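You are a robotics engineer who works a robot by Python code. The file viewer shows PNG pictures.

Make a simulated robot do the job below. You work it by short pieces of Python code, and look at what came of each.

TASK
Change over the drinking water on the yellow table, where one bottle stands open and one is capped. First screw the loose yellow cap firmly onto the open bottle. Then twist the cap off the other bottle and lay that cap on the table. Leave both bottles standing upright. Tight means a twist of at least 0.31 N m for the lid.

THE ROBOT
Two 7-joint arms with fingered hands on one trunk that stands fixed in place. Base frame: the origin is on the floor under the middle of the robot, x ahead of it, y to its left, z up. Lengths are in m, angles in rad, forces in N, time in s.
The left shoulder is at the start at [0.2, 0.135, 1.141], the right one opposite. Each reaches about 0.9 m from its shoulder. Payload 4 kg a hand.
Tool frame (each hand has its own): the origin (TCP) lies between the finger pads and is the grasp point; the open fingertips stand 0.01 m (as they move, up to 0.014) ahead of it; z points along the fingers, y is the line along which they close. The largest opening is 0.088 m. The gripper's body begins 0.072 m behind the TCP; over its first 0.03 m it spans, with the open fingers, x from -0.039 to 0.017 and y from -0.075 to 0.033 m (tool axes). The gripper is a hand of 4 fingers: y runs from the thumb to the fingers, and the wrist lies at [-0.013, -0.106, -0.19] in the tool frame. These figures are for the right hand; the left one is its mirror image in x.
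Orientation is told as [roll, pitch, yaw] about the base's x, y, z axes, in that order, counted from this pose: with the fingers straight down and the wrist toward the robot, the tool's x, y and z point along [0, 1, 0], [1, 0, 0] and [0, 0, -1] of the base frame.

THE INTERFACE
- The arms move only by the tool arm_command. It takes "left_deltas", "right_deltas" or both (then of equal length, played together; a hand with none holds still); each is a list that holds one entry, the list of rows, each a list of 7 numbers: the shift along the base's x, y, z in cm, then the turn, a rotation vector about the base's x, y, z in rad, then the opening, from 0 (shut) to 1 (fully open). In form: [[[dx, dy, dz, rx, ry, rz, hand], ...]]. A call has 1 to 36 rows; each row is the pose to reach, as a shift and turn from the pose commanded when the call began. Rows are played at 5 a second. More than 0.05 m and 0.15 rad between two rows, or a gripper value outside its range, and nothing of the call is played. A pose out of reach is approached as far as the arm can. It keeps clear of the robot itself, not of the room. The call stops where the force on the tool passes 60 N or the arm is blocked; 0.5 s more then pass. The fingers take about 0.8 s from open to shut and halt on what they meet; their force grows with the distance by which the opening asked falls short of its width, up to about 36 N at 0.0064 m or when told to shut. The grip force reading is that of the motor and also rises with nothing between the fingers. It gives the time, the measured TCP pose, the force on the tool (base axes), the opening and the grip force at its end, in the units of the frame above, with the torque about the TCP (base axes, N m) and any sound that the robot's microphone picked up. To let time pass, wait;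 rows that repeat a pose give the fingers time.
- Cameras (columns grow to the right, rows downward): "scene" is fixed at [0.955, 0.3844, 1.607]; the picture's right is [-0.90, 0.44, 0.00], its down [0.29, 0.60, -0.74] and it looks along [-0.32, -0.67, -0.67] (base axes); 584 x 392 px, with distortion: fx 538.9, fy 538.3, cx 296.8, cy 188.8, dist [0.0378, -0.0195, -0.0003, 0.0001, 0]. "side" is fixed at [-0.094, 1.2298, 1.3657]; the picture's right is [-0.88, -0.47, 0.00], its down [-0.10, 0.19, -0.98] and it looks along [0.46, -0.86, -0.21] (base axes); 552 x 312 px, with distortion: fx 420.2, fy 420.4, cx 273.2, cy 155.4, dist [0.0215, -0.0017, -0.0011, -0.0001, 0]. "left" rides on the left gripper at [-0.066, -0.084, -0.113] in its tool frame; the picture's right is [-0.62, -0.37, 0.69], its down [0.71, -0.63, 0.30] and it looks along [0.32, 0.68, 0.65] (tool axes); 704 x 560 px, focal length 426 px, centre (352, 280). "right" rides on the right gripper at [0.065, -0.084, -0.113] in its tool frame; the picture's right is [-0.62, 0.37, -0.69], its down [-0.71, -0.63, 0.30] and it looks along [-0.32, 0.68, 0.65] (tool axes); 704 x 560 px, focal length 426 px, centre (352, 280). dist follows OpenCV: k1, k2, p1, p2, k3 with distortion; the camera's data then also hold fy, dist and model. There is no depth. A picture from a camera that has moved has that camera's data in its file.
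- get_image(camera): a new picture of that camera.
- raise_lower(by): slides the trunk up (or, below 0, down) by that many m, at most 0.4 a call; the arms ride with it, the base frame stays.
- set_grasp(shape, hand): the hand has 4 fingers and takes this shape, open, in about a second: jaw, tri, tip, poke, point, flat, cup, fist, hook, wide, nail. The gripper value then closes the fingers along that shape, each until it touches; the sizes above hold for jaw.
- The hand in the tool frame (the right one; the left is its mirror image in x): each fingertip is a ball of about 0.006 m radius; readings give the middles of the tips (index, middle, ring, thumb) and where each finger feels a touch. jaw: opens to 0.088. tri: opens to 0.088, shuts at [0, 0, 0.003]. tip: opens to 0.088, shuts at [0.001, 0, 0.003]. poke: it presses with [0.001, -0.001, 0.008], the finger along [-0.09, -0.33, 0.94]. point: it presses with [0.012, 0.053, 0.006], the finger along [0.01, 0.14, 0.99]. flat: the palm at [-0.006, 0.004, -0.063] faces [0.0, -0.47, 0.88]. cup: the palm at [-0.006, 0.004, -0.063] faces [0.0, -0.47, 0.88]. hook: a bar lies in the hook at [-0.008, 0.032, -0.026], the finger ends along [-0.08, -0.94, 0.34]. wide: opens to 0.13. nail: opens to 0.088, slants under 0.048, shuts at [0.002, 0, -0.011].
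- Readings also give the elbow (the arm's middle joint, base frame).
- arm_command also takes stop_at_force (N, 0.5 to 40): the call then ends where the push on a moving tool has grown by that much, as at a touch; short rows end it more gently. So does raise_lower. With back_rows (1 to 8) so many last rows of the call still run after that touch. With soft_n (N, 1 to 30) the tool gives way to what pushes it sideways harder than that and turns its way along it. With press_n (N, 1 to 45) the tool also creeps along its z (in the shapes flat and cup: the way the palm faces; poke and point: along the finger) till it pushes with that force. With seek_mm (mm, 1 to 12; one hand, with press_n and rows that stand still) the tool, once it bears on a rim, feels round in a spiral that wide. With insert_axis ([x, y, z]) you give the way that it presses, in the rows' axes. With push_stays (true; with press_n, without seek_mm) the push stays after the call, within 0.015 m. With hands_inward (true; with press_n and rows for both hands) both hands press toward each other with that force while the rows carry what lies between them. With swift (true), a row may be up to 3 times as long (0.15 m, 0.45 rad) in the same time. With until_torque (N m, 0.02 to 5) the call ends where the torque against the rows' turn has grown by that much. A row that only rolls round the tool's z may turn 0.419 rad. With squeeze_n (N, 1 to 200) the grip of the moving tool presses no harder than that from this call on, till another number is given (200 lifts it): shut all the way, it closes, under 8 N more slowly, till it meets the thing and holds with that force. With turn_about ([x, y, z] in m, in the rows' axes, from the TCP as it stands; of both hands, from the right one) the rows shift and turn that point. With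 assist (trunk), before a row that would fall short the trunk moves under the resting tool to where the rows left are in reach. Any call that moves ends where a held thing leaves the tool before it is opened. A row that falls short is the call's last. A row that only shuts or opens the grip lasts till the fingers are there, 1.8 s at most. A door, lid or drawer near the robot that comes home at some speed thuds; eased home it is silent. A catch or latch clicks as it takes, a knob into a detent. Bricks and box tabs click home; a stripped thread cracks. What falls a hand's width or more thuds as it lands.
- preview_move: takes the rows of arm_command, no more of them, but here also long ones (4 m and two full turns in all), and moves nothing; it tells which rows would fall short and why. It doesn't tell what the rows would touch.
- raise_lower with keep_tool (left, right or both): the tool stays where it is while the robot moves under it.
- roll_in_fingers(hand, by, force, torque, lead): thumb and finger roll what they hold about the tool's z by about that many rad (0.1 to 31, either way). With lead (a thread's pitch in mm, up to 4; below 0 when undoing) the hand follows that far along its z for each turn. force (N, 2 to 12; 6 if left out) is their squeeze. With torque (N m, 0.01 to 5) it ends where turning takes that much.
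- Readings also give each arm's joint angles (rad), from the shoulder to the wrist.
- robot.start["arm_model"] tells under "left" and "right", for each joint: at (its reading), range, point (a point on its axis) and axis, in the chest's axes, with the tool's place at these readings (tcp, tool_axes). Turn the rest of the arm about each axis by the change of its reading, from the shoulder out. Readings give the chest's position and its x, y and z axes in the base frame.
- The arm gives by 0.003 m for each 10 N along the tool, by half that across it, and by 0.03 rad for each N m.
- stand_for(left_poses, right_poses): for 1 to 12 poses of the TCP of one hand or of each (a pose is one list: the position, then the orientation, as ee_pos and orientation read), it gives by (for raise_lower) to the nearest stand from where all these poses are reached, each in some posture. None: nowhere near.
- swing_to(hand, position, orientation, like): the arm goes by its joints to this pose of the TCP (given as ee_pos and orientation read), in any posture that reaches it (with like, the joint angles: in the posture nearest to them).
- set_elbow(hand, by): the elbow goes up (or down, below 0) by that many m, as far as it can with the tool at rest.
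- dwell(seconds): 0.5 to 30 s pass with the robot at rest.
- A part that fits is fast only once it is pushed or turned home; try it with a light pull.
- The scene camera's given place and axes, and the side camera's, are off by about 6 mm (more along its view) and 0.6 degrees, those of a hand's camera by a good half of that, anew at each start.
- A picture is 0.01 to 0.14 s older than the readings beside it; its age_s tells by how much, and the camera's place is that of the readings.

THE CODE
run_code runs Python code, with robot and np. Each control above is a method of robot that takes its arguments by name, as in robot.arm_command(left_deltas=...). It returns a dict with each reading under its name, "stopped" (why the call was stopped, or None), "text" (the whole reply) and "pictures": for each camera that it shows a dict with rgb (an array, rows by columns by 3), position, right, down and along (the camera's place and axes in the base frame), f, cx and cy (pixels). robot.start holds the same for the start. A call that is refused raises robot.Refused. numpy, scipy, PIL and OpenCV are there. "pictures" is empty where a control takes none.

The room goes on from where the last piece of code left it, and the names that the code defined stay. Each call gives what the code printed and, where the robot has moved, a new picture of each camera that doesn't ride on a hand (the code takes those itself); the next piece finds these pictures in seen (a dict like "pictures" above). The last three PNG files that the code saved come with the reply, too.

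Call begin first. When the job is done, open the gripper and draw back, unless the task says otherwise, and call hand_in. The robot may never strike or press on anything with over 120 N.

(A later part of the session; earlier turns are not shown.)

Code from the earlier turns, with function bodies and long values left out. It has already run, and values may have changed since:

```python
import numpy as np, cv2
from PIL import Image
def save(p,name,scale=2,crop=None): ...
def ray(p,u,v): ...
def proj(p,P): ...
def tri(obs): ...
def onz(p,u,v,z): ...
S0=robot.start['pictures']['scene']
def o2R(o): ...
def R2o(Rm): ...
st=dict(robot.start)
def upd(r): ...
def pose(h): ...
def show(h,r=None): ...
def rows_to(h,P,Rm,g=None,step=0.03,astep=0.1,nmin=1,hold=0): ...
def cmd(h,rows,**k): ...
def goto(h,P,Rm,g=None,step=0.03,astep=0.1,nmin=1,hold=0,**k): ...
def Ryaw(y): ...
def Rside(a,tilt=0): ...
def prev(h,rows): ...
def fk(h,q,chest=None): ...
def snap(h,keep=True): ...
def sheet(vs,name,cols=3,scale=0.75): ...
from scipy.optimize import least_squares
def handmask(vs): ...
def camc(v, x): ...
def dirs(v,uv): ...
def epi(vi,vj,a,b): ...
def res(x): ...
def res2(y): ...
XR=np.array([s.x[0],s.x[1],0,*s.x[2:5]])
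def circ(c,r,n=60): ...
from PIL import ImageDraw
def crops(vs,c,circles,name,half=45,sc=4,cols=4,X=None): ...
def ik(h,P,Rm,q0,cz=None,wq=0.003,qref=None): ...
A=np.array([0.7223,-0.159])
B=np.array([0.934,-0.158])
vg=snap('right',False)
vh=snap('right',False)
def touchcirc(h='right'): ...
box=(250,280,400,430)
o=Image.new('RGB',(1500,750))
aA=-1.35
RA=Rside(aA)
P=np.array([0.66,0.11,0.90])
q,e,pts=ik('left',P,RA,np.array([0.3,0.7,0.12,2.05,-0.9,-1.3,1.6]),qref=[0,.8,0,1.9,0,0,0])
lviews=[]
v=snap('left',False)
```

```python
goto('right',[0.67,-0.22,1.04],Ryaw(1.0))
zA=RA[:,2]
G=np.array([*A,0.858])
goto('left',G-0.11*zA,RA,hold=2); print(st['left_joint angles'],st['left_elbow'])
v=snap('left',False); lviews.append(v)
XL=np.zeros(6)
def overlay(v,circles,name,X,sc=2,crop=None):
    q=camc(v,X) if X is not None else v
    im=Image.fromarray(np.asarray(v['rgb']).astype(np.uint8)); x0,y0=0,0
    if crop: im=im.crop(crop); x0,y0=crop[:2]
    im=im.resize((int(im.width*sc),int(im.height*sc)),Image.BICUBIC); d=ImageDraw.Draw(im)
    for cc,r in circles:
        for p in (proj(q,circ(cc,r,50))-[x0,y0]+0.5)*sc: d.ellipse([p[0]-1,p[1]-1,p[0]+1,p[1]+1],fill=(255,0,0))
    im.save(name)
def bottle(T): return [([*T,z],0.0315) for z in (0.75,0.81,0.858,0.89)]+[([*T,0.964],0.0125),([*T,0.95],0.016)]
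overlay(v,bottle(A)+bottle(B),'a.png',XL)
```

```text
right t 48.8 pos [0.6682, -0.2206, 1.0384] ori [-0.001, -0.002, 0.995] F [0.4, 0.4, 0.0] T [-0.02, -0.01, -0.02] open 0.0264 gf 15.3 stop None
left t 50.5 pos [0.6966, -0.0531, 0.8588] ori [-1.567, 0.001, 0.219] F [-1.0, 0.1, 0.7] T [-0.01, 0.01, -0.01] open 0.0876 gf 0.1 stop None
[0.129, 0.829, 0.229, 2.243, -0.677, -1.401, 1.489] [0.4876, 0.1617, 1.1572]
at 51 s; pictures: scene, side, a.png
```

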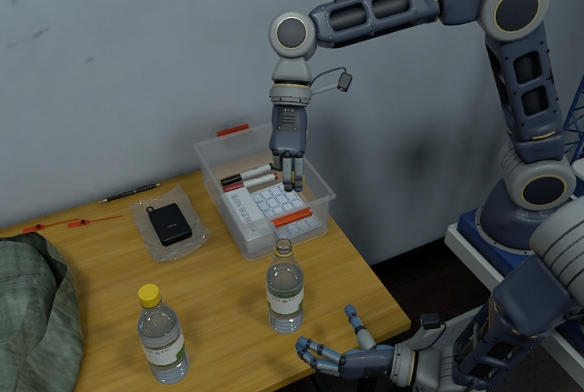

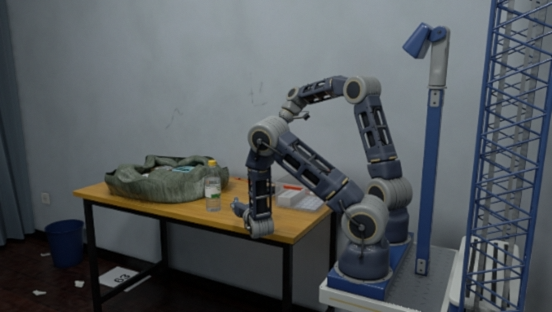

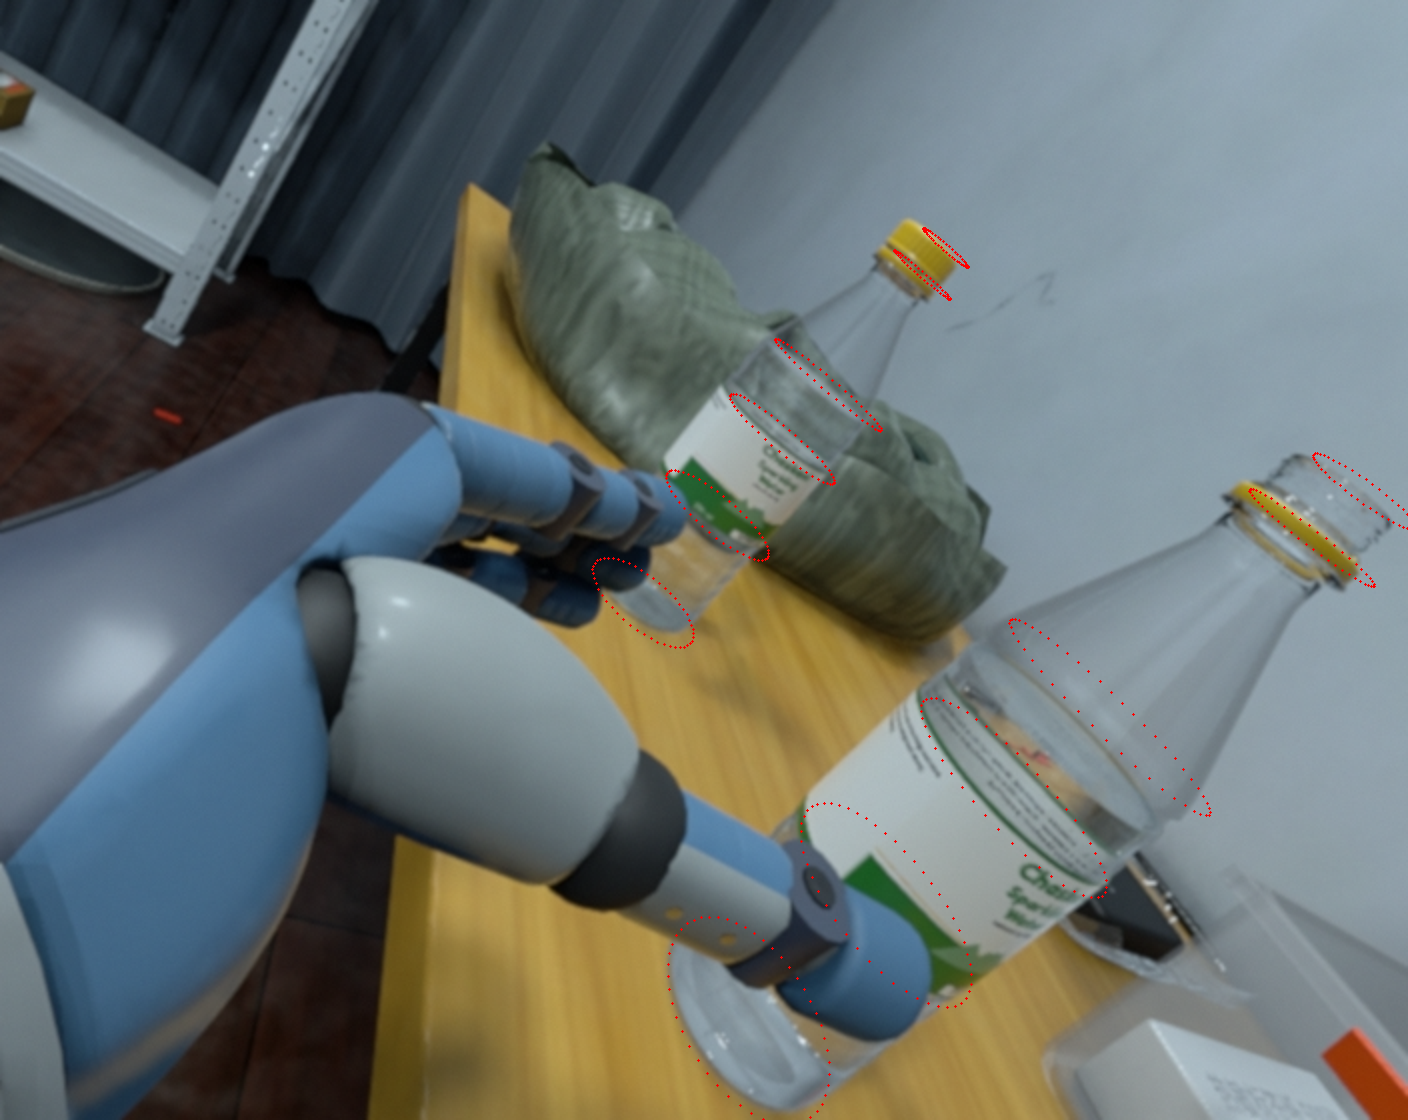

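```python
G=np.array([*A,0.855])
goto('left',G-0.05*zA,RA,step=0.02,hold=1)
goto('left',G+0.003*zA,RA,step=0.005,hold=2,stop_at_force=4); print(st.get('left_touch'))
v=snap('left',False); lviews.append(v)
overlay(v,bottle(A),'a.png',XL,1.5)
w=snap('right',False); overlay(w,bottle(A),'b.png',XR,1.5)
```

```text
left t 51.5 pos [0.7109, -0.1103, 0.8552] ori [-1.579, 0.0, 0.223] F [-0.7, 0.1, -0.7] T [0.0, 0.02, 0.01] open 0.0876 gf 0.0 stop None
left t 54.3 pos [0.7229, -0.1608, 0.8537] ori [-1.573, -0.004, 0.222] F [0.3, 0.1, -1.3] T [0.02, 0.04, 0.03] open 0.0876 gf 0.1 stop None
None
at 54 s; pictures: scene, side, a.png, b.png
```

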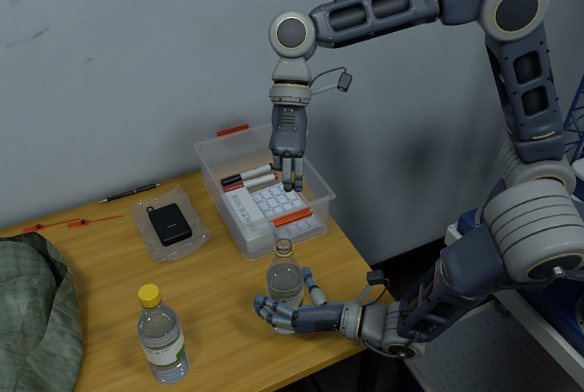

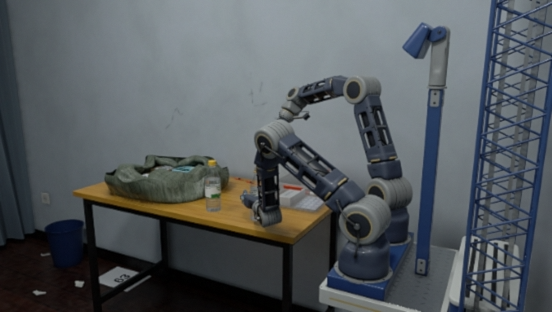

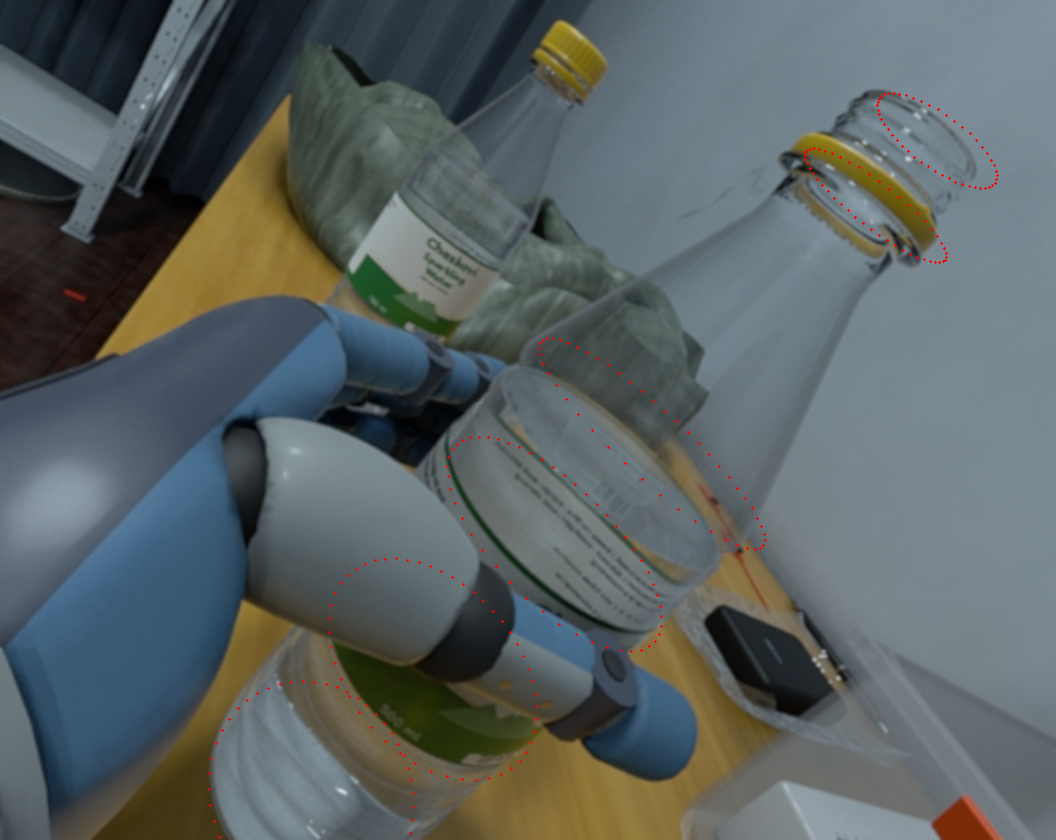

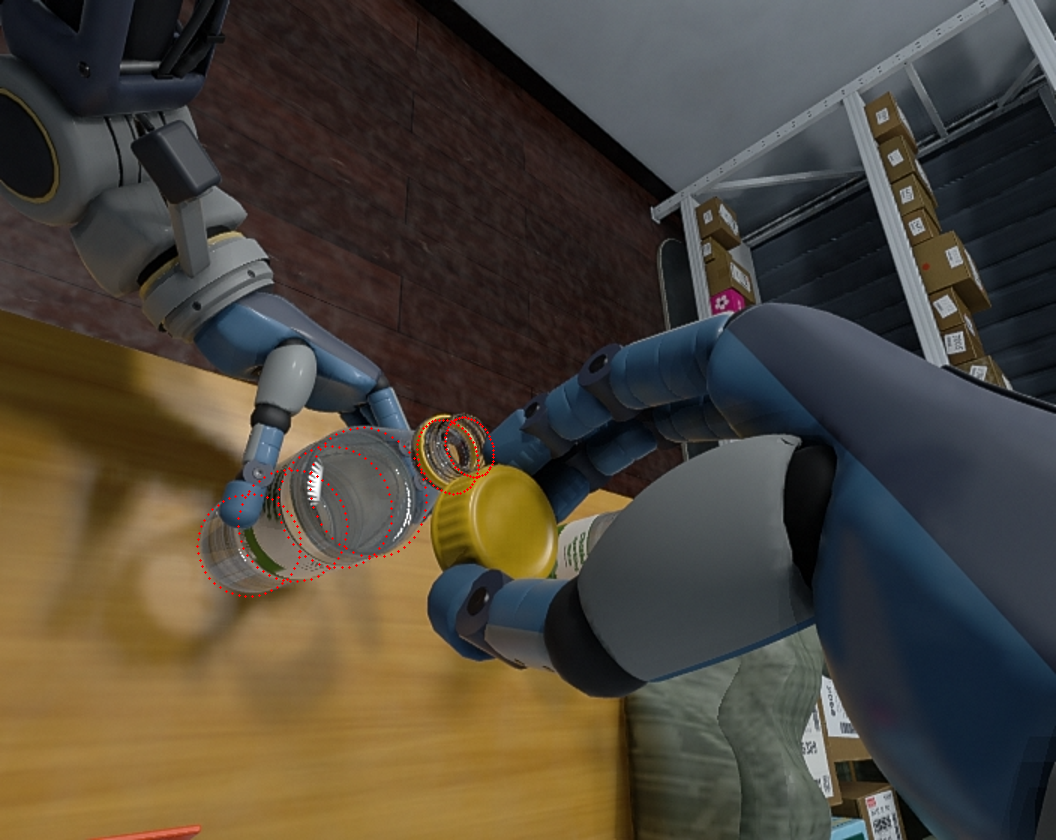

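```python
r=cmd('left',[[0,0,0,0,0,0,g] for g in (0.92,0.86,0.82,0.78,0.75,0.72,0.69,0.66,0.6,0.5,0.5)],squeeze_n=6); show('left')
print(st['left_fingertips'],st.get('left_touch'))
v2=snap('left',False)
def blend(vs,name,box=None,sc=1.5):
    ims=[Image.fromarray(np.asarray(v['rgb']).astype(np.uint8)) for v in vs]
    if box: ims=[i.crop(box) for i in ims]
    ims=[i.resize((int(i.width*sc),int(i.height*sc)),Image.BICUBIC) for i in ims]
    Image.blend(ims[0],ims[1],0.5).save(name)
blend([v,v2],'a.png',sc=2)
```

```text
left t 57.7 pos [0.7228, -0.1608, 0.8539] ori [-1.571, -0.003, 0.223] F [-0.9, 0.3, 0.4] T [-0.01, 0.03, 0.08] open 0.0599 gf 6.0 stop None
[[-0.0049, 0.0358, 0.0046], [0.0092, 0.036, 0.0041], [0.023, 0.0357, 0.0003], [-0.0011, -0.0337, 0.003]] [[-0.0062, 0.0317, 0.0035], [0.009, 0.0305, 0.0041], [0.0233, 0.0311, 0.0003], [-0.0011, -0.0295, 0.0027]]
at 58 s; pictures: scene, side, a.png
```

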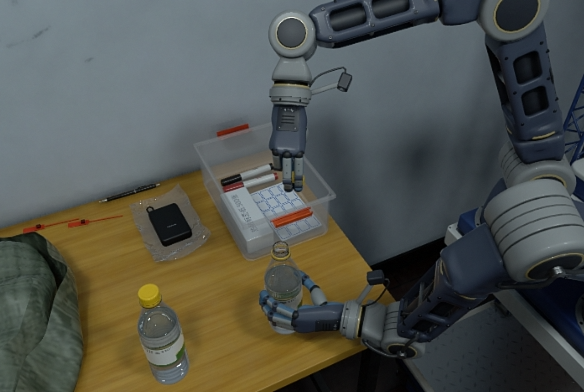

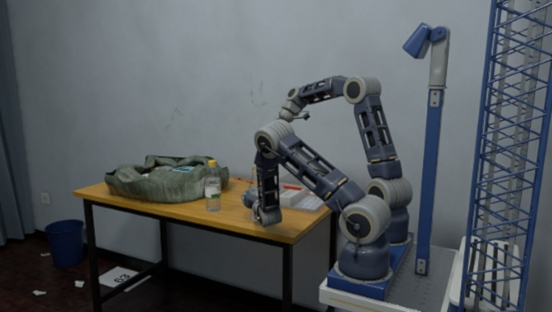

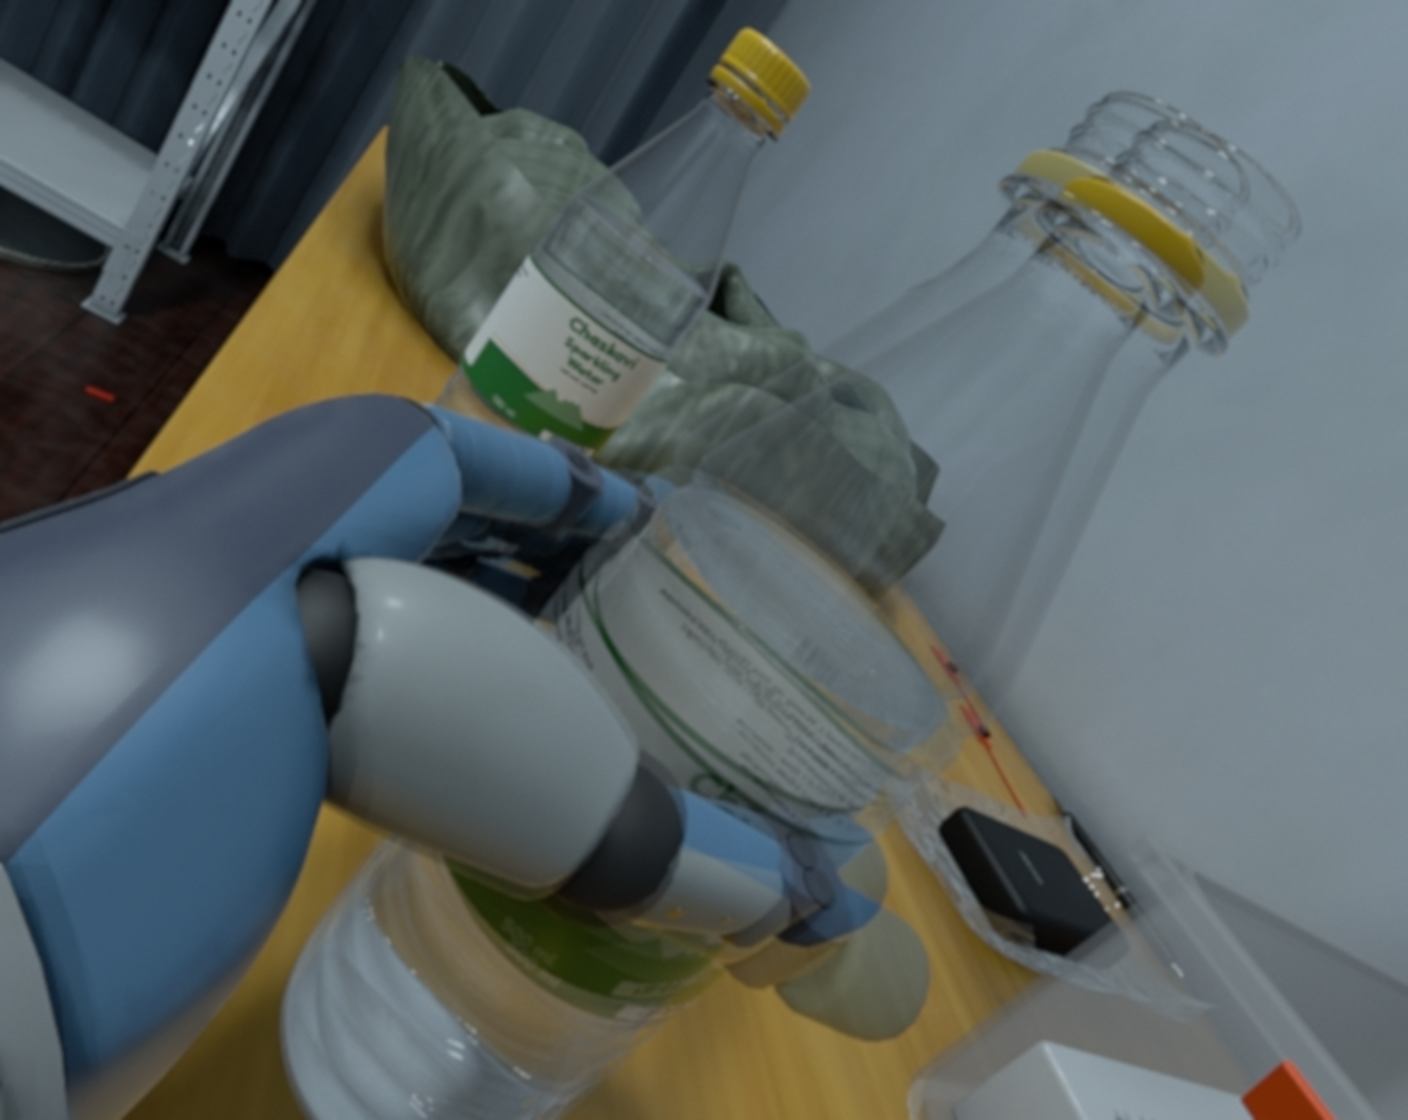

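```python
vL0=v; vL1=v2; wR0=w
wR1=snap('right',False); S1=robot.get_image(camera='scene')['pictures']['scene']
def tile(items,name,cols=2):
    ims=[]
    for vv,box,sc in items:
        im=Image.fromarray(np.asarray(vv['rgb']).astype(np.uint8)).crop(box); im=im.resize((int(im.width*sc),int(im.height*sc)),Image.BICUBIC); ims.append(im)
    w_=max(i.width for i in ims);h_=max(i.height for i in ims)
    o=Image.new('RGB',(w_*cols,h_*((len(ims)+cols-1)//cols)))
    for i,im in enumerate(ims): o.paste(im,(w_*(i%cols),h_*(i//cols)))
    o.save(name)
tile([(wR0,(255,250,355,350),5),(wR1,(255,250,355,350),5),(S0,(258,222,308,272),10),(S1,(258,222,308,272),10)],'a.png')
tile([(vL0,(480,30,680,200),3.5),(vL1,(480,30,680,200),3.5)],'b.png')
```

```text
at 58 s; pictures: a.png, b.png
```

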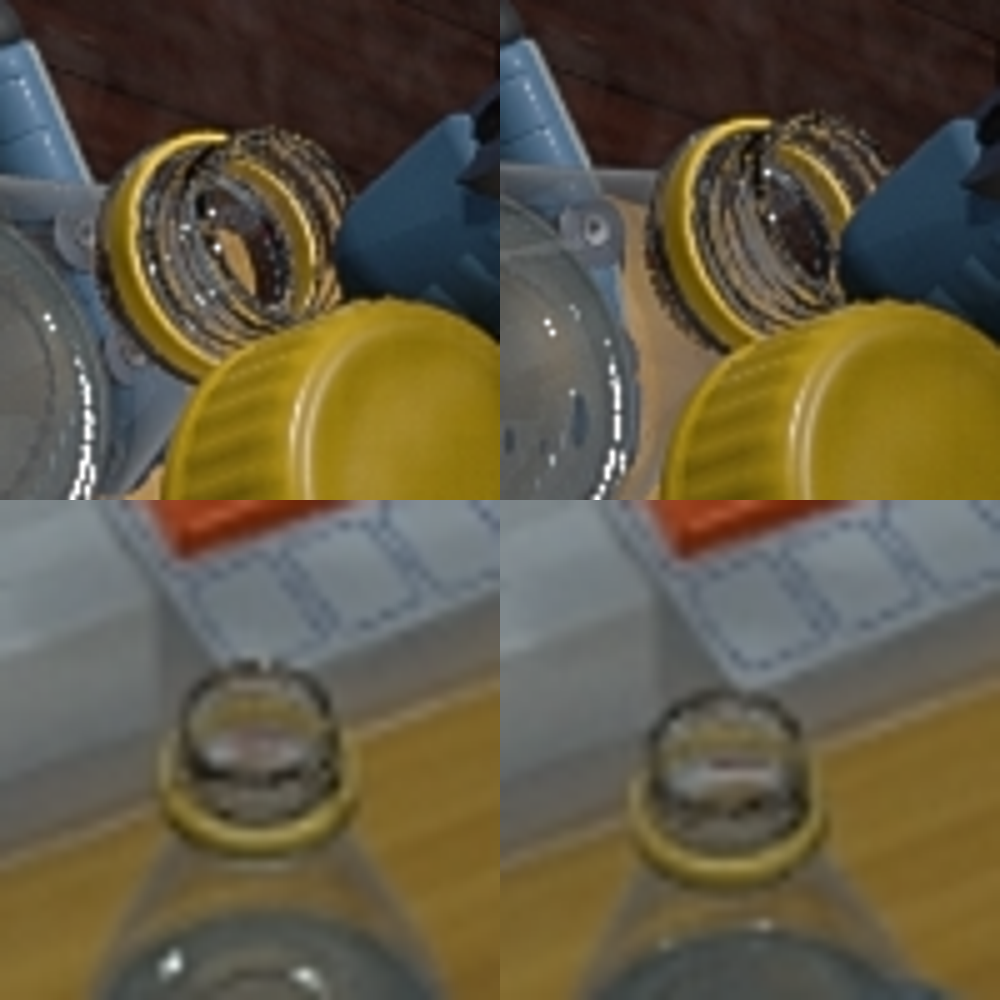

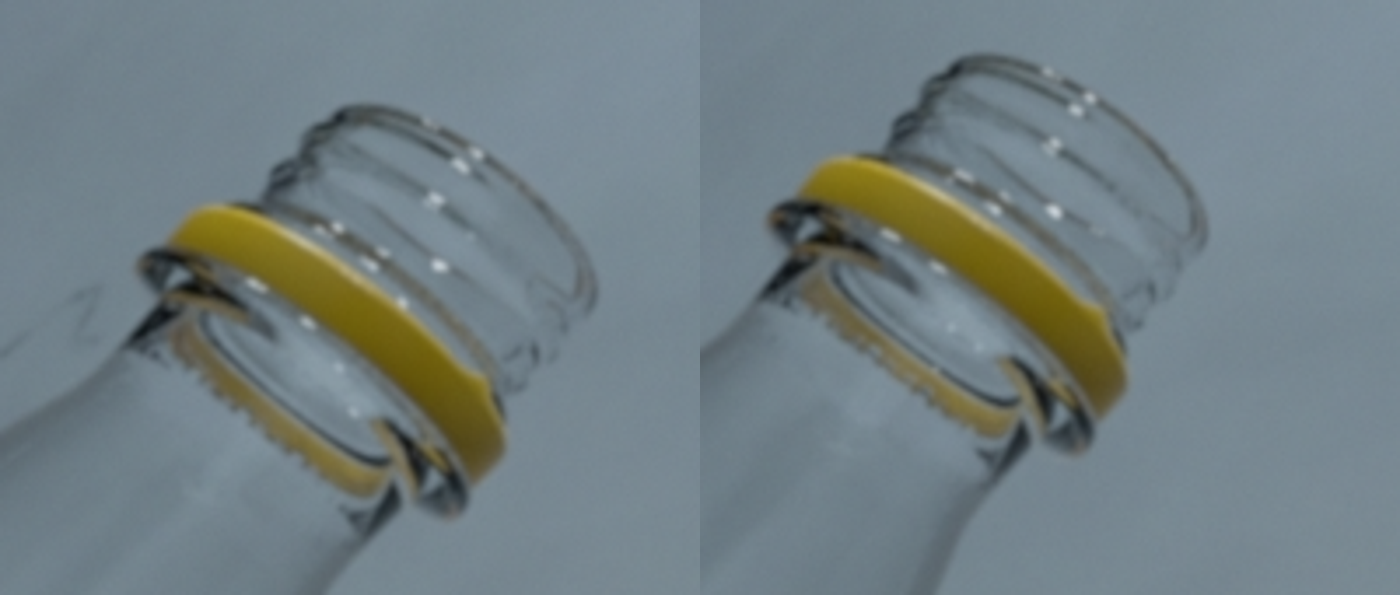

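```python
N0=np.array([*A,0.958])
def disp(N0,obs):
    J=[];b=[]
    for q,d,wt in obs:
        J.append(wt*np.stack([(proj(q,N0+1e-3*e)[0]-proj(q,N0)[0])/1e-3 for e in np.eye(3)],1)); b.append(wt*np.array(d))
    J=np.vstack(J);b=np.concatenate(b);x=np.linalg.lstsq(J,b,rcond=None)[0];return x,J@x-b
d,e=disp(N0,[(S0,(-3.1,3.3),2),(camc(wR0,XR),(10,-3.5),1),(vL0,(-23,-16),1)]);print(d,e,RA.T@d)
```

```text
[0.0071 0.0039 0.0004] [ 0.1632 -0.8978 -0.3026  0.1438 -0.2952 -0.1636] [-0.0004  0.0078 -0.0022]
at 58 s; pictures: none, as the robot has not moved
```

```python
sh=-d*0.5*100; sh[2]=0
cmd('left',[[*(sh*i/4),0,0,0,0.5] for i in (1,2,3,4,4)]); show('left')
cmd('left',[[0,0,0,0,0,0,g] for g in (0.66,0.69,0.72,0.76,0.8,0.8,0.8)]); show('left')
Sa=robot.get_image(camera='scene')['pictures']['scene']; vLa=snap('left',False); wRa=snap('right',False)
cmd('left',[[0,0,0,0,0,0,g] for g in (0.76,0.72,0.69,0.66,0.6,0.5,0.5)],squeeze_n=6); show('left'); print(st['left_fingertips'],st.get('left_touch'))
Sb=robot.get_image(camera='scene')['pictures']['scene']; vLb=snap('left',False); wRb=snap('right',False)
tile([(x,(255,250,355,350),5) for x in (wR0,wRa,wRb)]+[(x,(258,222,308,272),10) for x in (S0,Sa,Sb)],'a.png',3)
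blend([vLa,vLb],'b.png',sc=2)
```

```text
left t 59.2 pos [0.7205, -0.1629, 0.8545] ori [-1.57, -0.007, 0.223] F [0.6, 0.6, -0.2] T [0.07, -0.08, -0.03] open 0.0594 gf 5.9 stop None
left t 61.1 pos [0.7206, -0.163, 0.8545] ori [-1.571, -0.005, 0.222] F [0.0, 0.1, 0.2] T [0.0, 0.01, 0.02] open 0.0716 gf 0.0 stop None
left t 63.3 pos [0.7205, -0.163, 0.8545] ori [-1.571, -0.005, 0.222] F [0.8, 0.4, 0.5] T [0.02, -0.03, -0.02] open 0.0607 gf 5.7 stop None
[[-0.0046, 0.0351, 0.0028], [0.0087, 0.0351, 0.0024], [0.0231, 0.034, 0.0004], [0.0005, -0.0367, 0.003]] [[-0.0053, 0.0309, 0.0033], [0.0088, 0.0306, 0.0036], [0.0228, 0.0309, -0.0004], [0.0001, -0.0314, 0.0024]]
at 63 s; pictures: scene, side, a.png, b.png
```

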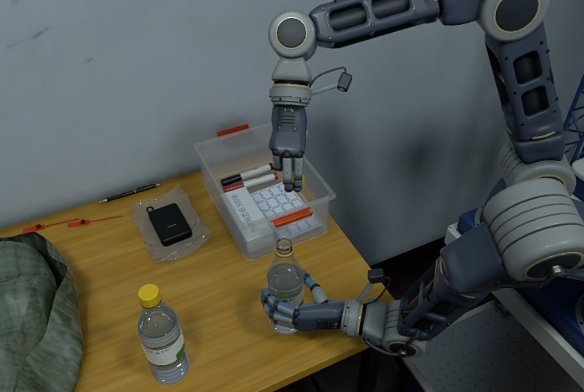

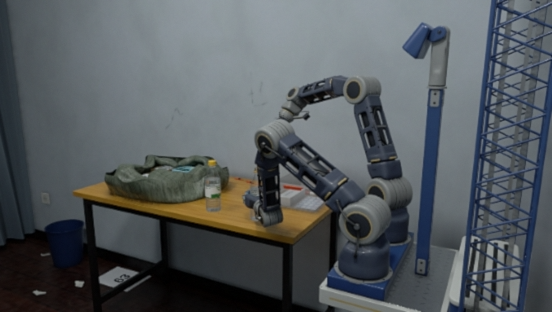

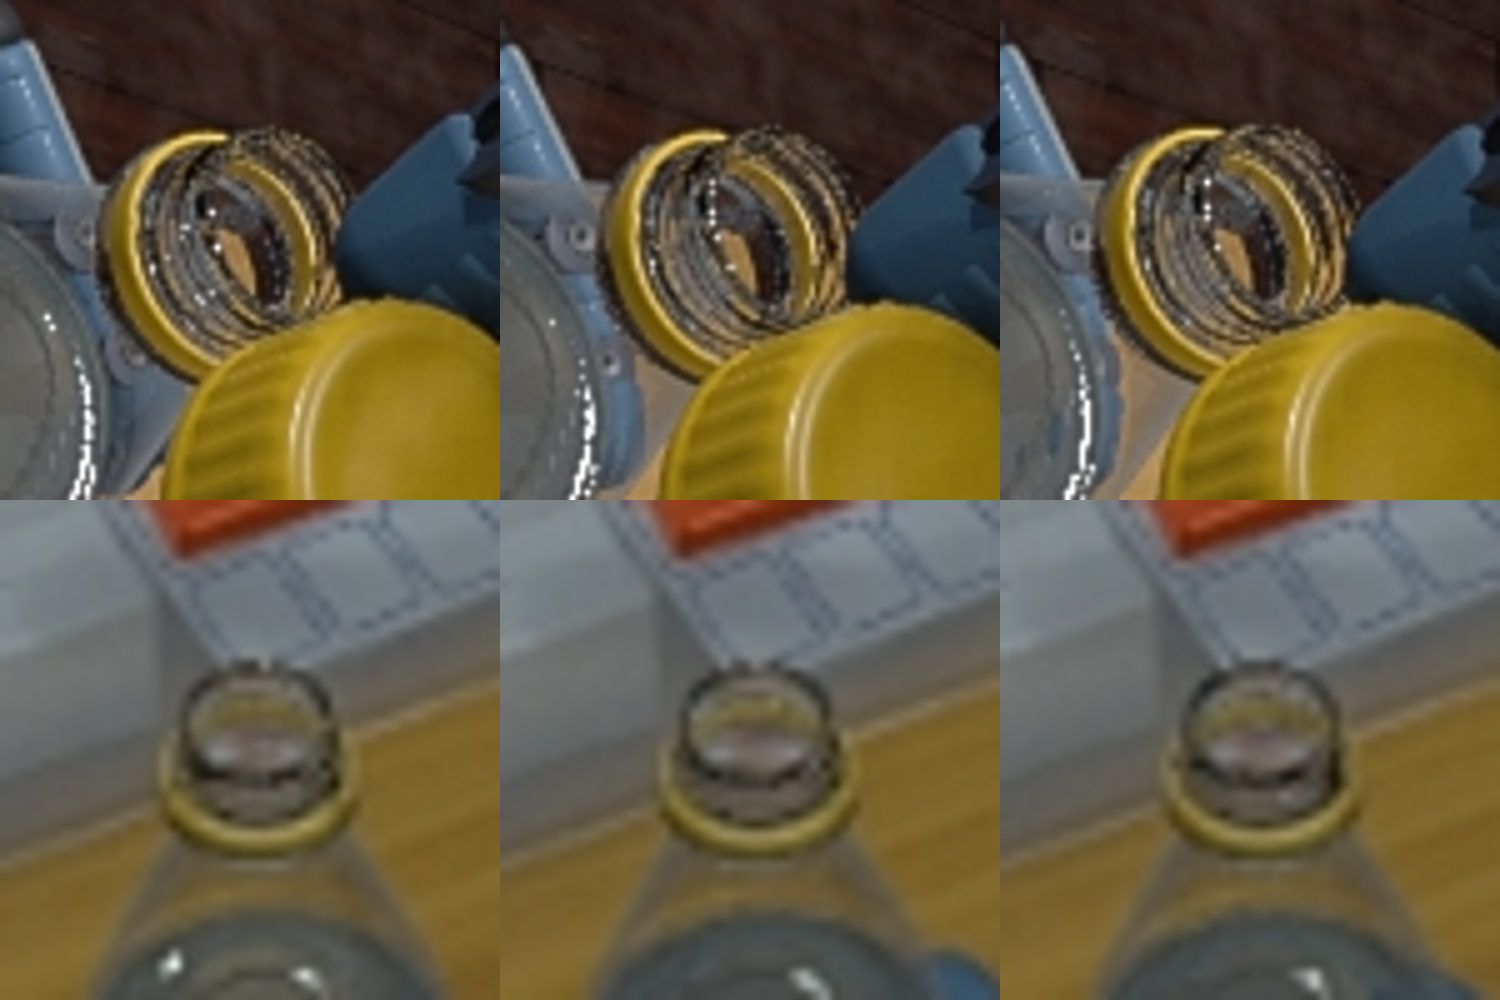

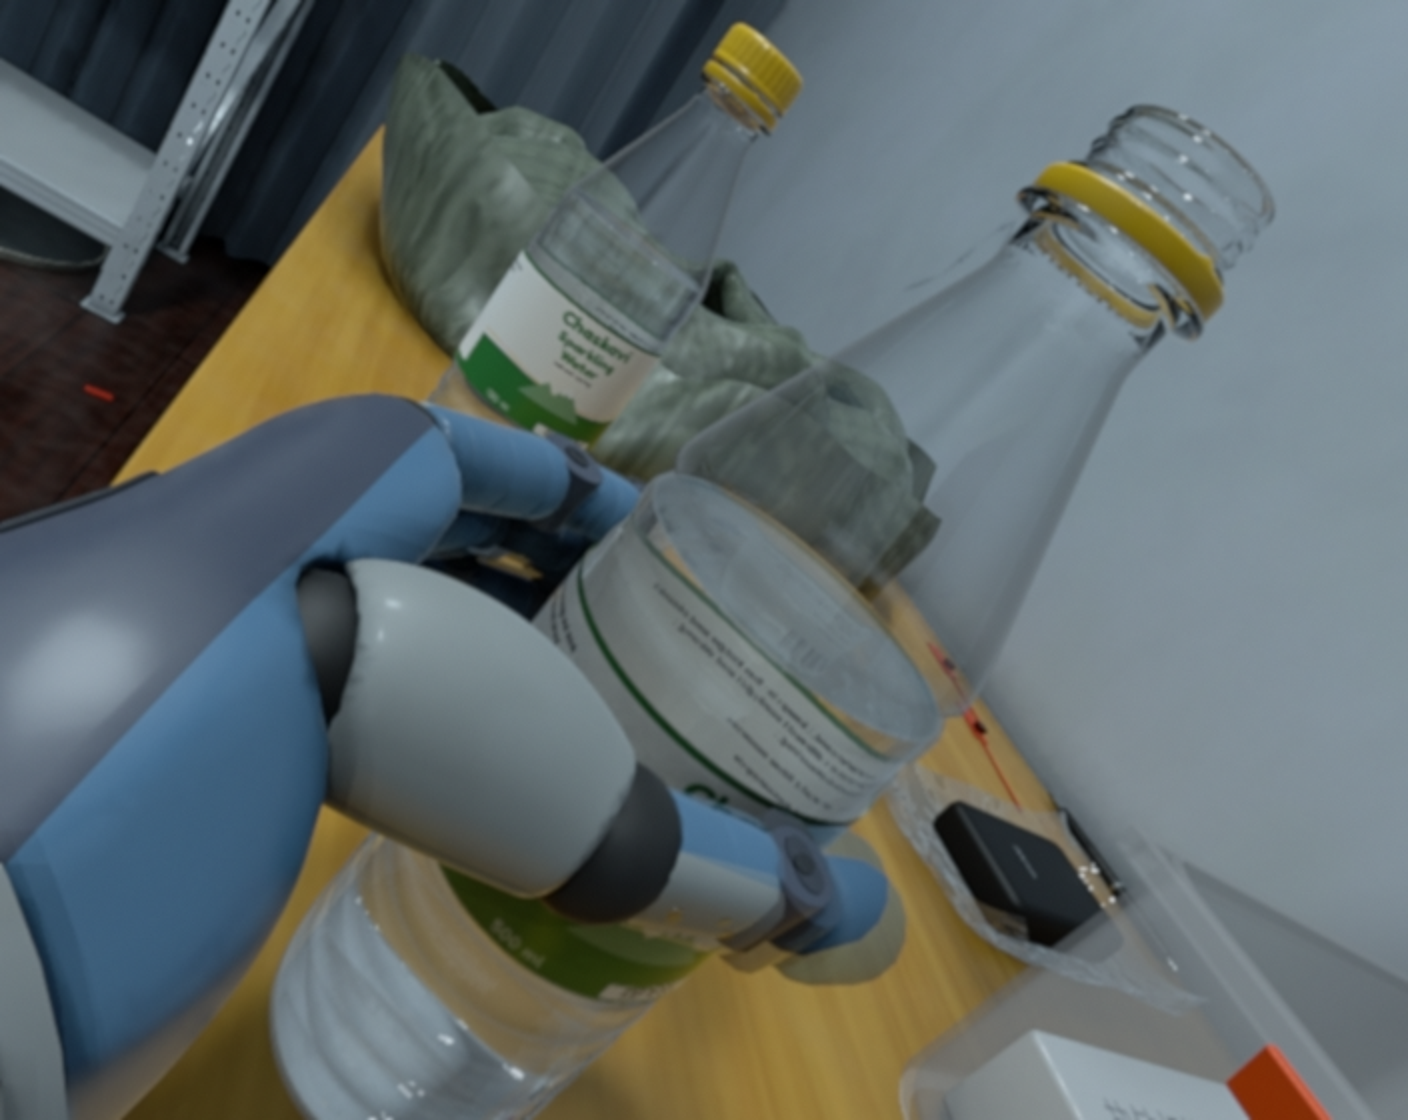

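```python
def ycent(v,box):
    im=np.asarray(v['rgb']).astype(np.uint8)[box[1]:box[3],box[0]:box[2]]
    hsv=cv2.cvtColor(im,cv2.COLOR_RGB2HSV); m=(hsv[...,0]>18)&(hsv[...,0]<38)&(hsv[...,1]>170)&(hsv[...,2]>50)
    ys,xs=np.nonzero(m); return np.array([xs.mean()+box[0],ys.mean()+box[1]]),m.sum()
bx=(470,50,660,190)
print(ycent(vLa,bx),ycent(vLb,bx))
for sq in (12,18,25):
    cmd('left',[[0,0,0,0,0,0,0.0]]*3,squeeze_n=sq); show('left'); vv=snap('left',False); print(ycent(vv,bx),st.get('left_touch'))
vLc=vv; Sc=robot.get_image(camera='scene')['pictures']['scene']; wRc=snap('right',False)
tile([(x,(255,250,355,350),5) for x in (wRa,wRc)]+[(x,(258,222,308,272),10) for x in (Sa,Sc)],'a.png',2)
```

```text
(array([567.088, 112.811]), np.int64(1296)) (array([567.7895, 112.4126]), np.int64(1316))
left t 64.1 pos [0.7206, -0.1631, 0.8544] ori [-1.569, -0.005, 0.223] F [0.9, -0.4, 0.1] T [0.03, -0.05, 0.02] open 0.0576 gf 12.3 stop None
(array([567.9078, 111.6809]), np.int64(1313)) [[-0.0054, 0.03, 0.0031], [0.0088, 0.0295, 0.0026], [0.0231, 0.0299, 0.0004], [-0.0004, -0.0315, 0.0019]]
left t 64.8 pos [0.7204, -0.1633, 0.8546] ori [-1.568, -0.007, 0.223] F [0.9, -0.5, 1.5] T [0.02, -0.1, -0.04] open 0.0555 gf 18.0 stop None
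(array([566.4404, 111.5814]), np.int64(1326)) [[-0.0053, 0.0303, 0.0026], [0.0091, 0.0303, 0.0034], [0.0231, 0.0315, 0.0003], [-0.0005, -0.0305, 0.0018]]
left t 65.5 pos [0.7205, -0.1632, 0.8545] ori [-1.566, -0.007, 0.223] F [0.8, -1.1, 1.1] T [0.05, -0.03, -0.06] open 0.0537 gf 25.0 stop None
(array([566.0722, 110.1962]), np.int64(1315)) [[-0.0054, 0.031, 0.0035], [0.0091, 0.0309, 0.0035], [0.0232, 0.0319, 0.0001], [-0.0002, -0.0312, 0.0024]]
at 66 s; pictures: scene, side, a.png
```

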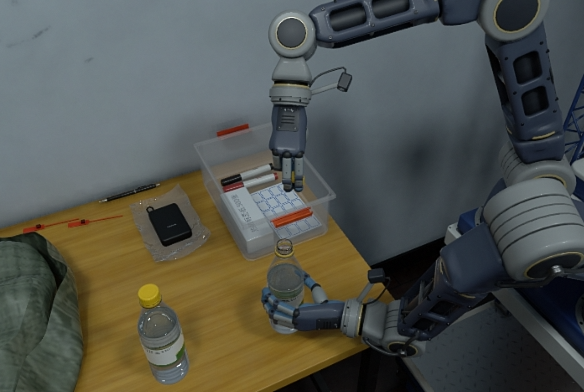

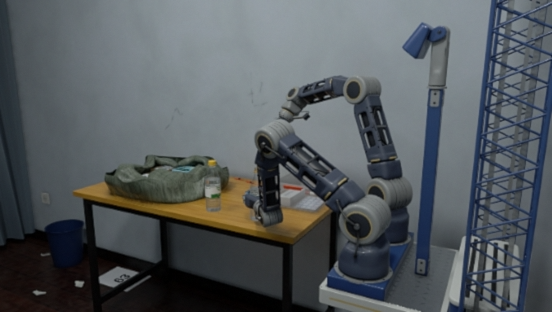

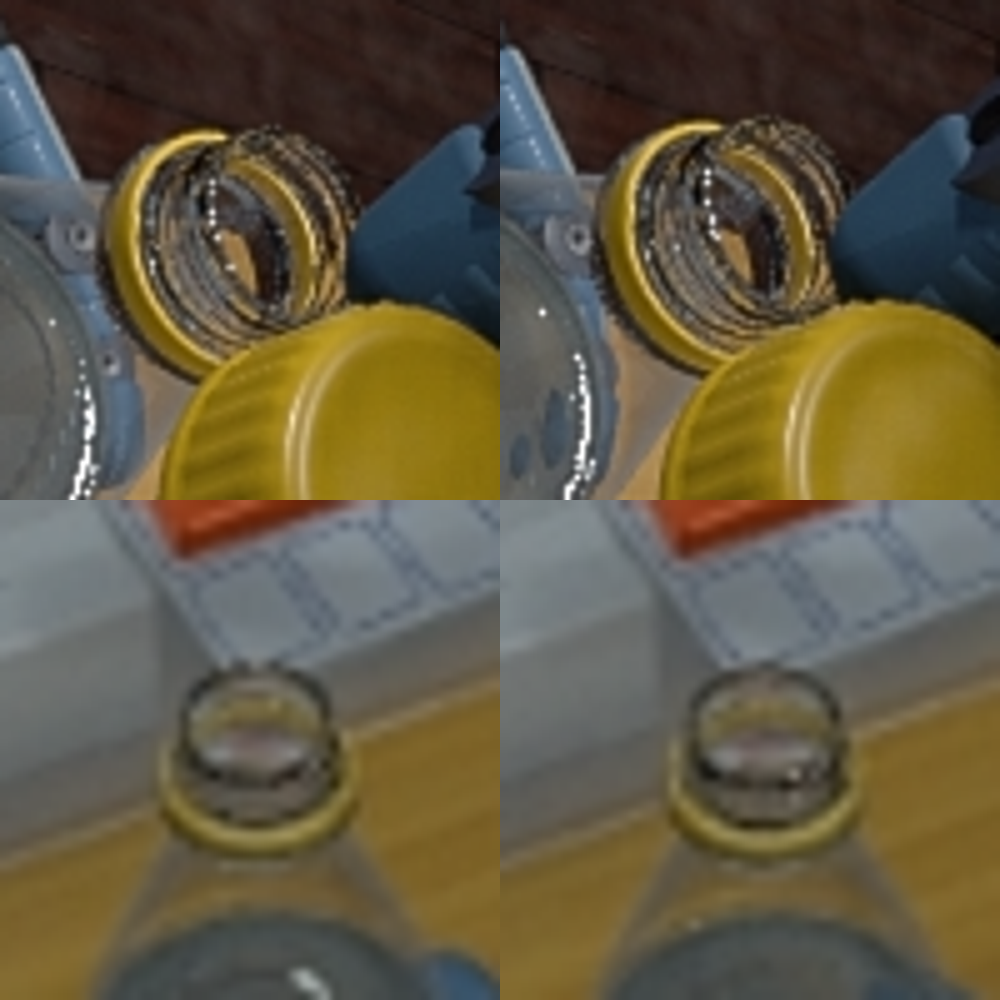

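```python
capT=np.array([0.0007,0.0028,0.0])
Y0=1.3; Rr=Ryaw(Y0)
N=np.array([0.7220,-0.1590])
goto('right',np.array([*N,1.03])-Rr@capT,Rr,step=0.02)
goto('right',np.array([*N,0.992])-Rr@capT,Rr,step=0.01,hold=2)
print(st['right_joint angles'],touchcirc())
w=snap('right',False); vl=snap('left',False); Sx=robot.get_image(camera='scene')['pictures']['scene']
cc=w['tcp']+w['R']@(capT+[0,0,0.011]); ct=w['tcp']+w['R']@(capT+[0,0,-0.003])
print(cc)
circs=[([*N,0.963],0.0125),([*N,0.950],0.0155),(cc,0.0158),(ct,0.0145)]
overlay(w,circs,'a.png',XR,6,(220,280,400,440)); overlay(vl,circs,'b.png',XL,4,(460,0,704,200))
```

```text
right t 66.7 pos [0.7231, -0.162, 1.0314] ori [0.0, 0.002, 1.296] F [0.1, 0.2, 0.0] T [-0.02, 0.0, 0.01] open 0.0253 gf 14.4 stop None
right t 68.1 pos [0.7216, -0.163, 0.9912] ori [0.0, 0.0, 1.299] F [0.7, -0.3, -0.4] T [-0.01, 0.0, -0.01] open 0.0255 gf 14.7 stop None
[0.41, 0.506, 0.236, 1.372, 0.557, 1.276, -1.674] (array([-0.0013,  0.0028]), np.float64(0.01580093558663178), array([0.0023, 0.0038, 0.0009]))
[ 0.7217 -0.1601  0.9802]
at 68 s; pictures: scene, side, a.png, b.png
```

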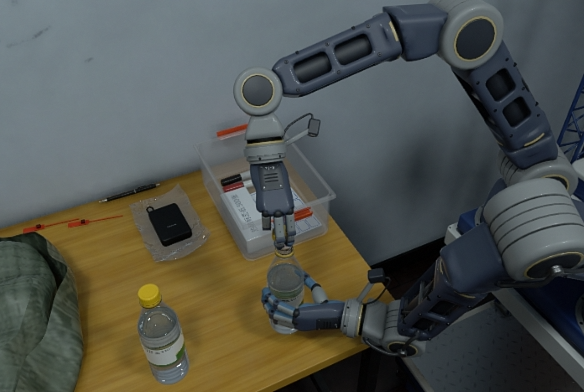

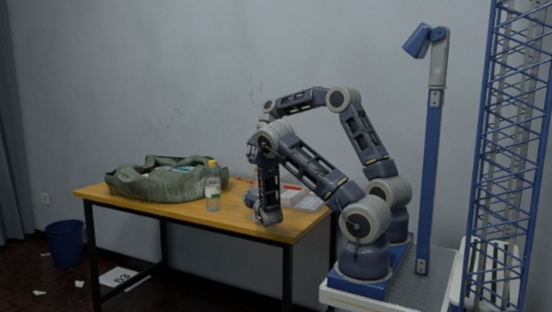

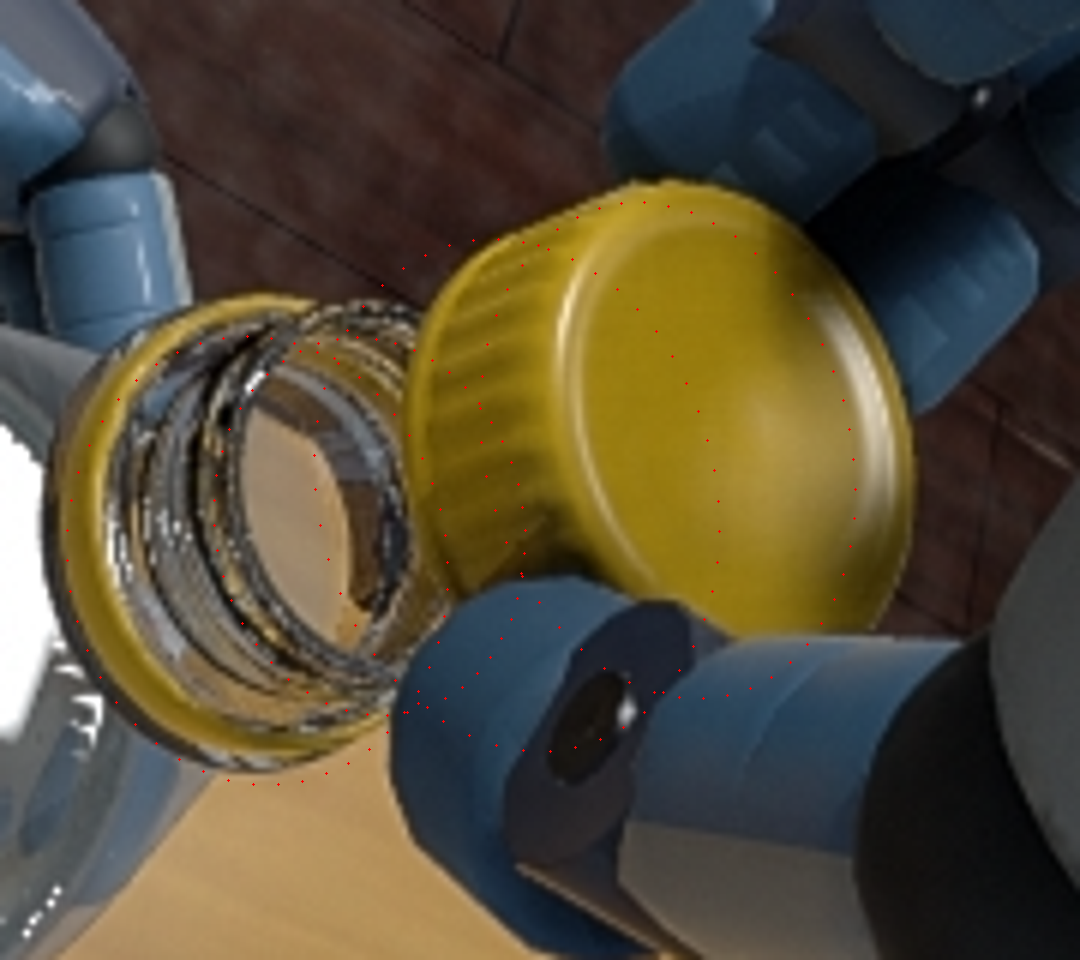

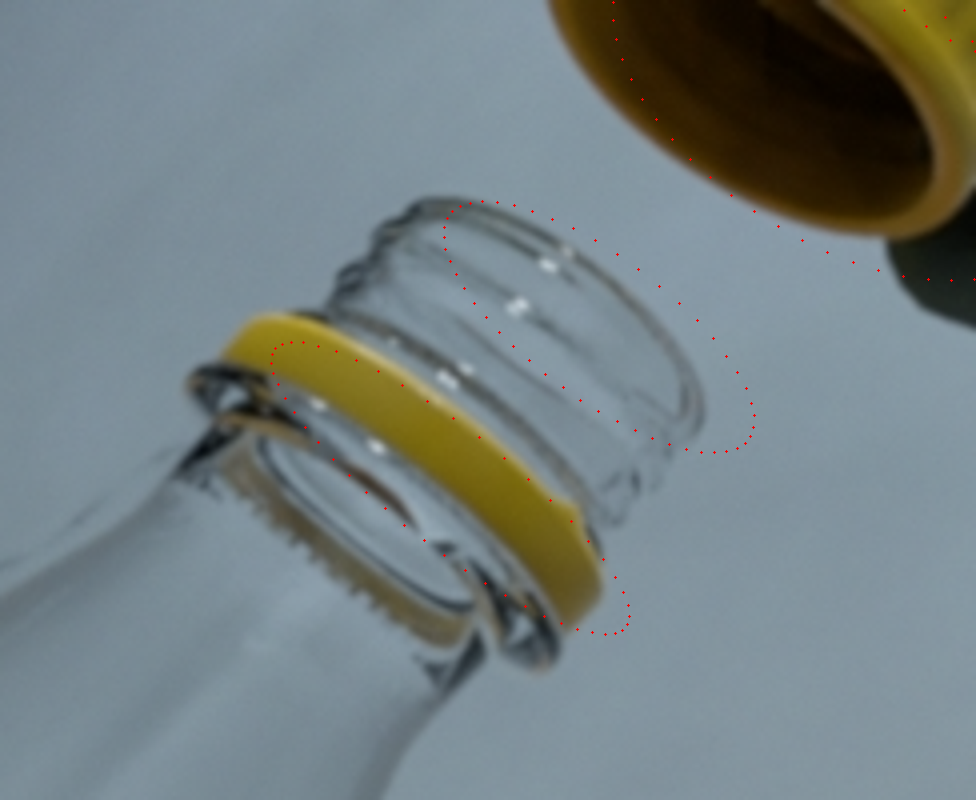

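```python
def px(pts,x0,y0,sc): return np.array(pts,float)/sc+[x0,y0]-0.5
def cdist(q,c,r,pts):
    pp=proj(q,circ(c,r,721)); a=pp[:-1];b=pp[1:]; out=[]
    ctr=pp.mean(0)
    for p in pts:
        k=np.argmin(((a+b)/2-p).__pow__(2).sum(1)); t=b[k]-a[k]; n=np.array([t[1],-t[0]])/np.linalg.norm(t)
        if n@(a[k]-ctr)<0:n=-n
        out.append(n@(p-a[k]))
    return np.array(out)
Rring=px([(260,292),(180,318),(110,372),(70,450),(60,540),(85,630),(140,705),(200,745),(270,758),(340,742)],220,280,6)
Rneck=px([(370,298),(300,318),(250,370),(222,450),(232,545),(275,625),(340,680),(390,695)],220,280,6)
Rcapb=px([(500,237),(455,270),(420,330),(404,420),(410,500),(440,575)],220,280,6)
Rcapt=px([(660,180),(740,190),(820,245),(880,330),(912,430),(910,520),(885,610)],220,280,6)
Lcapb=px([(550,0),(580,60),(640,125),(720,182),(800,220),(870,236),(930,230),(970,195)],460,0,4)
Lring=px([(222,358),(250,360),(300,380),(400,440),(480,510),(540,580),(565,632)],460,0,4)
Lneck=px([(410,207),(440,197),(520,220),(600,272),(670,340),(704,410),(697,440)],460,0,4)
def f(x):
    n=x[0:2];zr,zn,rr,rn=x[2:6];c=x[6:8];zb,zt,rb,rt=x[8:12]
    ql=dict(vl);ql['position']=vl['position']+x[12:15];qr=camc(w,XR)
    return np.concatenate([cdist(qr,[*n,zr],rr,Rring),cdist(qr,[*n,zn],rn,Rneck),cdist(qr,[*c,zb],rb,Rcapb),cdist(qr,[*c,zt],rt,Rcapt),
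      cdist(ql,[*c,zb],rb,Lcapb),cdist(ql,[*n,zr],rr,Lring),cdist(ql,[*n,zn],rn,Lneck),x[12:15]/0.004*.5,[(zn-0.964)/0.002*.5,(rb-0.0158)/0.0005*.5,(zt-zb-0.0125)/0.002*.5]])
x0=np.array([*N,0.95,0.963,0.0155,0.0125,*N,0.981,0.994,0.0158,0.0145,0,0,0])
s=least_squares(f,x0,x_scale=0.001,diff_step=None);x=s.x
print('neck',x[:6],'cap',x[6:12],'Lcam',x[12:]);print('cap-neck',x[6:8]-x[:2],'gap',x[8]-x[3],np.abs(s.fun).max(),np.std(s.fun))
cov=np.linalg.inv(s.jac.T@s.jac)*0.25;Jd=np.zeros((2,15));Jd[0,6]=Jd[1,7]=1;Jd[0,0]=Jd[1,1]=-1;print(np.sqrt(np.diag(Jd@cov@Jd.T)))
fitA=x.copy()
```

```text
neck [ 0.721  -0.1573  0.9502  0.965   0.0158  0.0129] cap [ 0.7249 -0.1579  0.9851  0.9948  0.0166  0.0155] Lcam [-0.0044  0.0011  0.0027]
cap-neck [ 0.0038 -0.0006] gap 0.020091220032121493 2.270993730532682 0.5625211609669954
[0.0002 0.0001]
at 68 s; pictures: none, as the robot has not moved
```

```python
cmd('right',[[-0.15*k,0.08*k,-1.2*k,0,0,0,0] for k in (0.33,0.66,1,1,1)]); show('right'); print(touchcirc())
w=snap('right',False); vl=snap('left',False); Sx=robot.get_image(camera='scene')['pictures']['scene']
save(w,'a.png',7,(230,290,390,430)); save(vl,'b.png',6,(500,0,704,180)); save(Sx,'c.png',14,(258,215,312,275))
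```

```text
right t 69.2 pos [0.7199, -0.1616, 0.9794] ori [0.0, 0.0, 1.299] F [-0.4, 0.3, -0.8] T [-0.03, -0.02, -0.04] open 0.0255 gf 14.5 stop None
(array([-0.0014,  0.0027]), np.float64(0.015744719086392495), array([0.0034, 0.0035, 0.0007]))
at 69 s; pictures: scene, side, a.png, b.png, c.png
```

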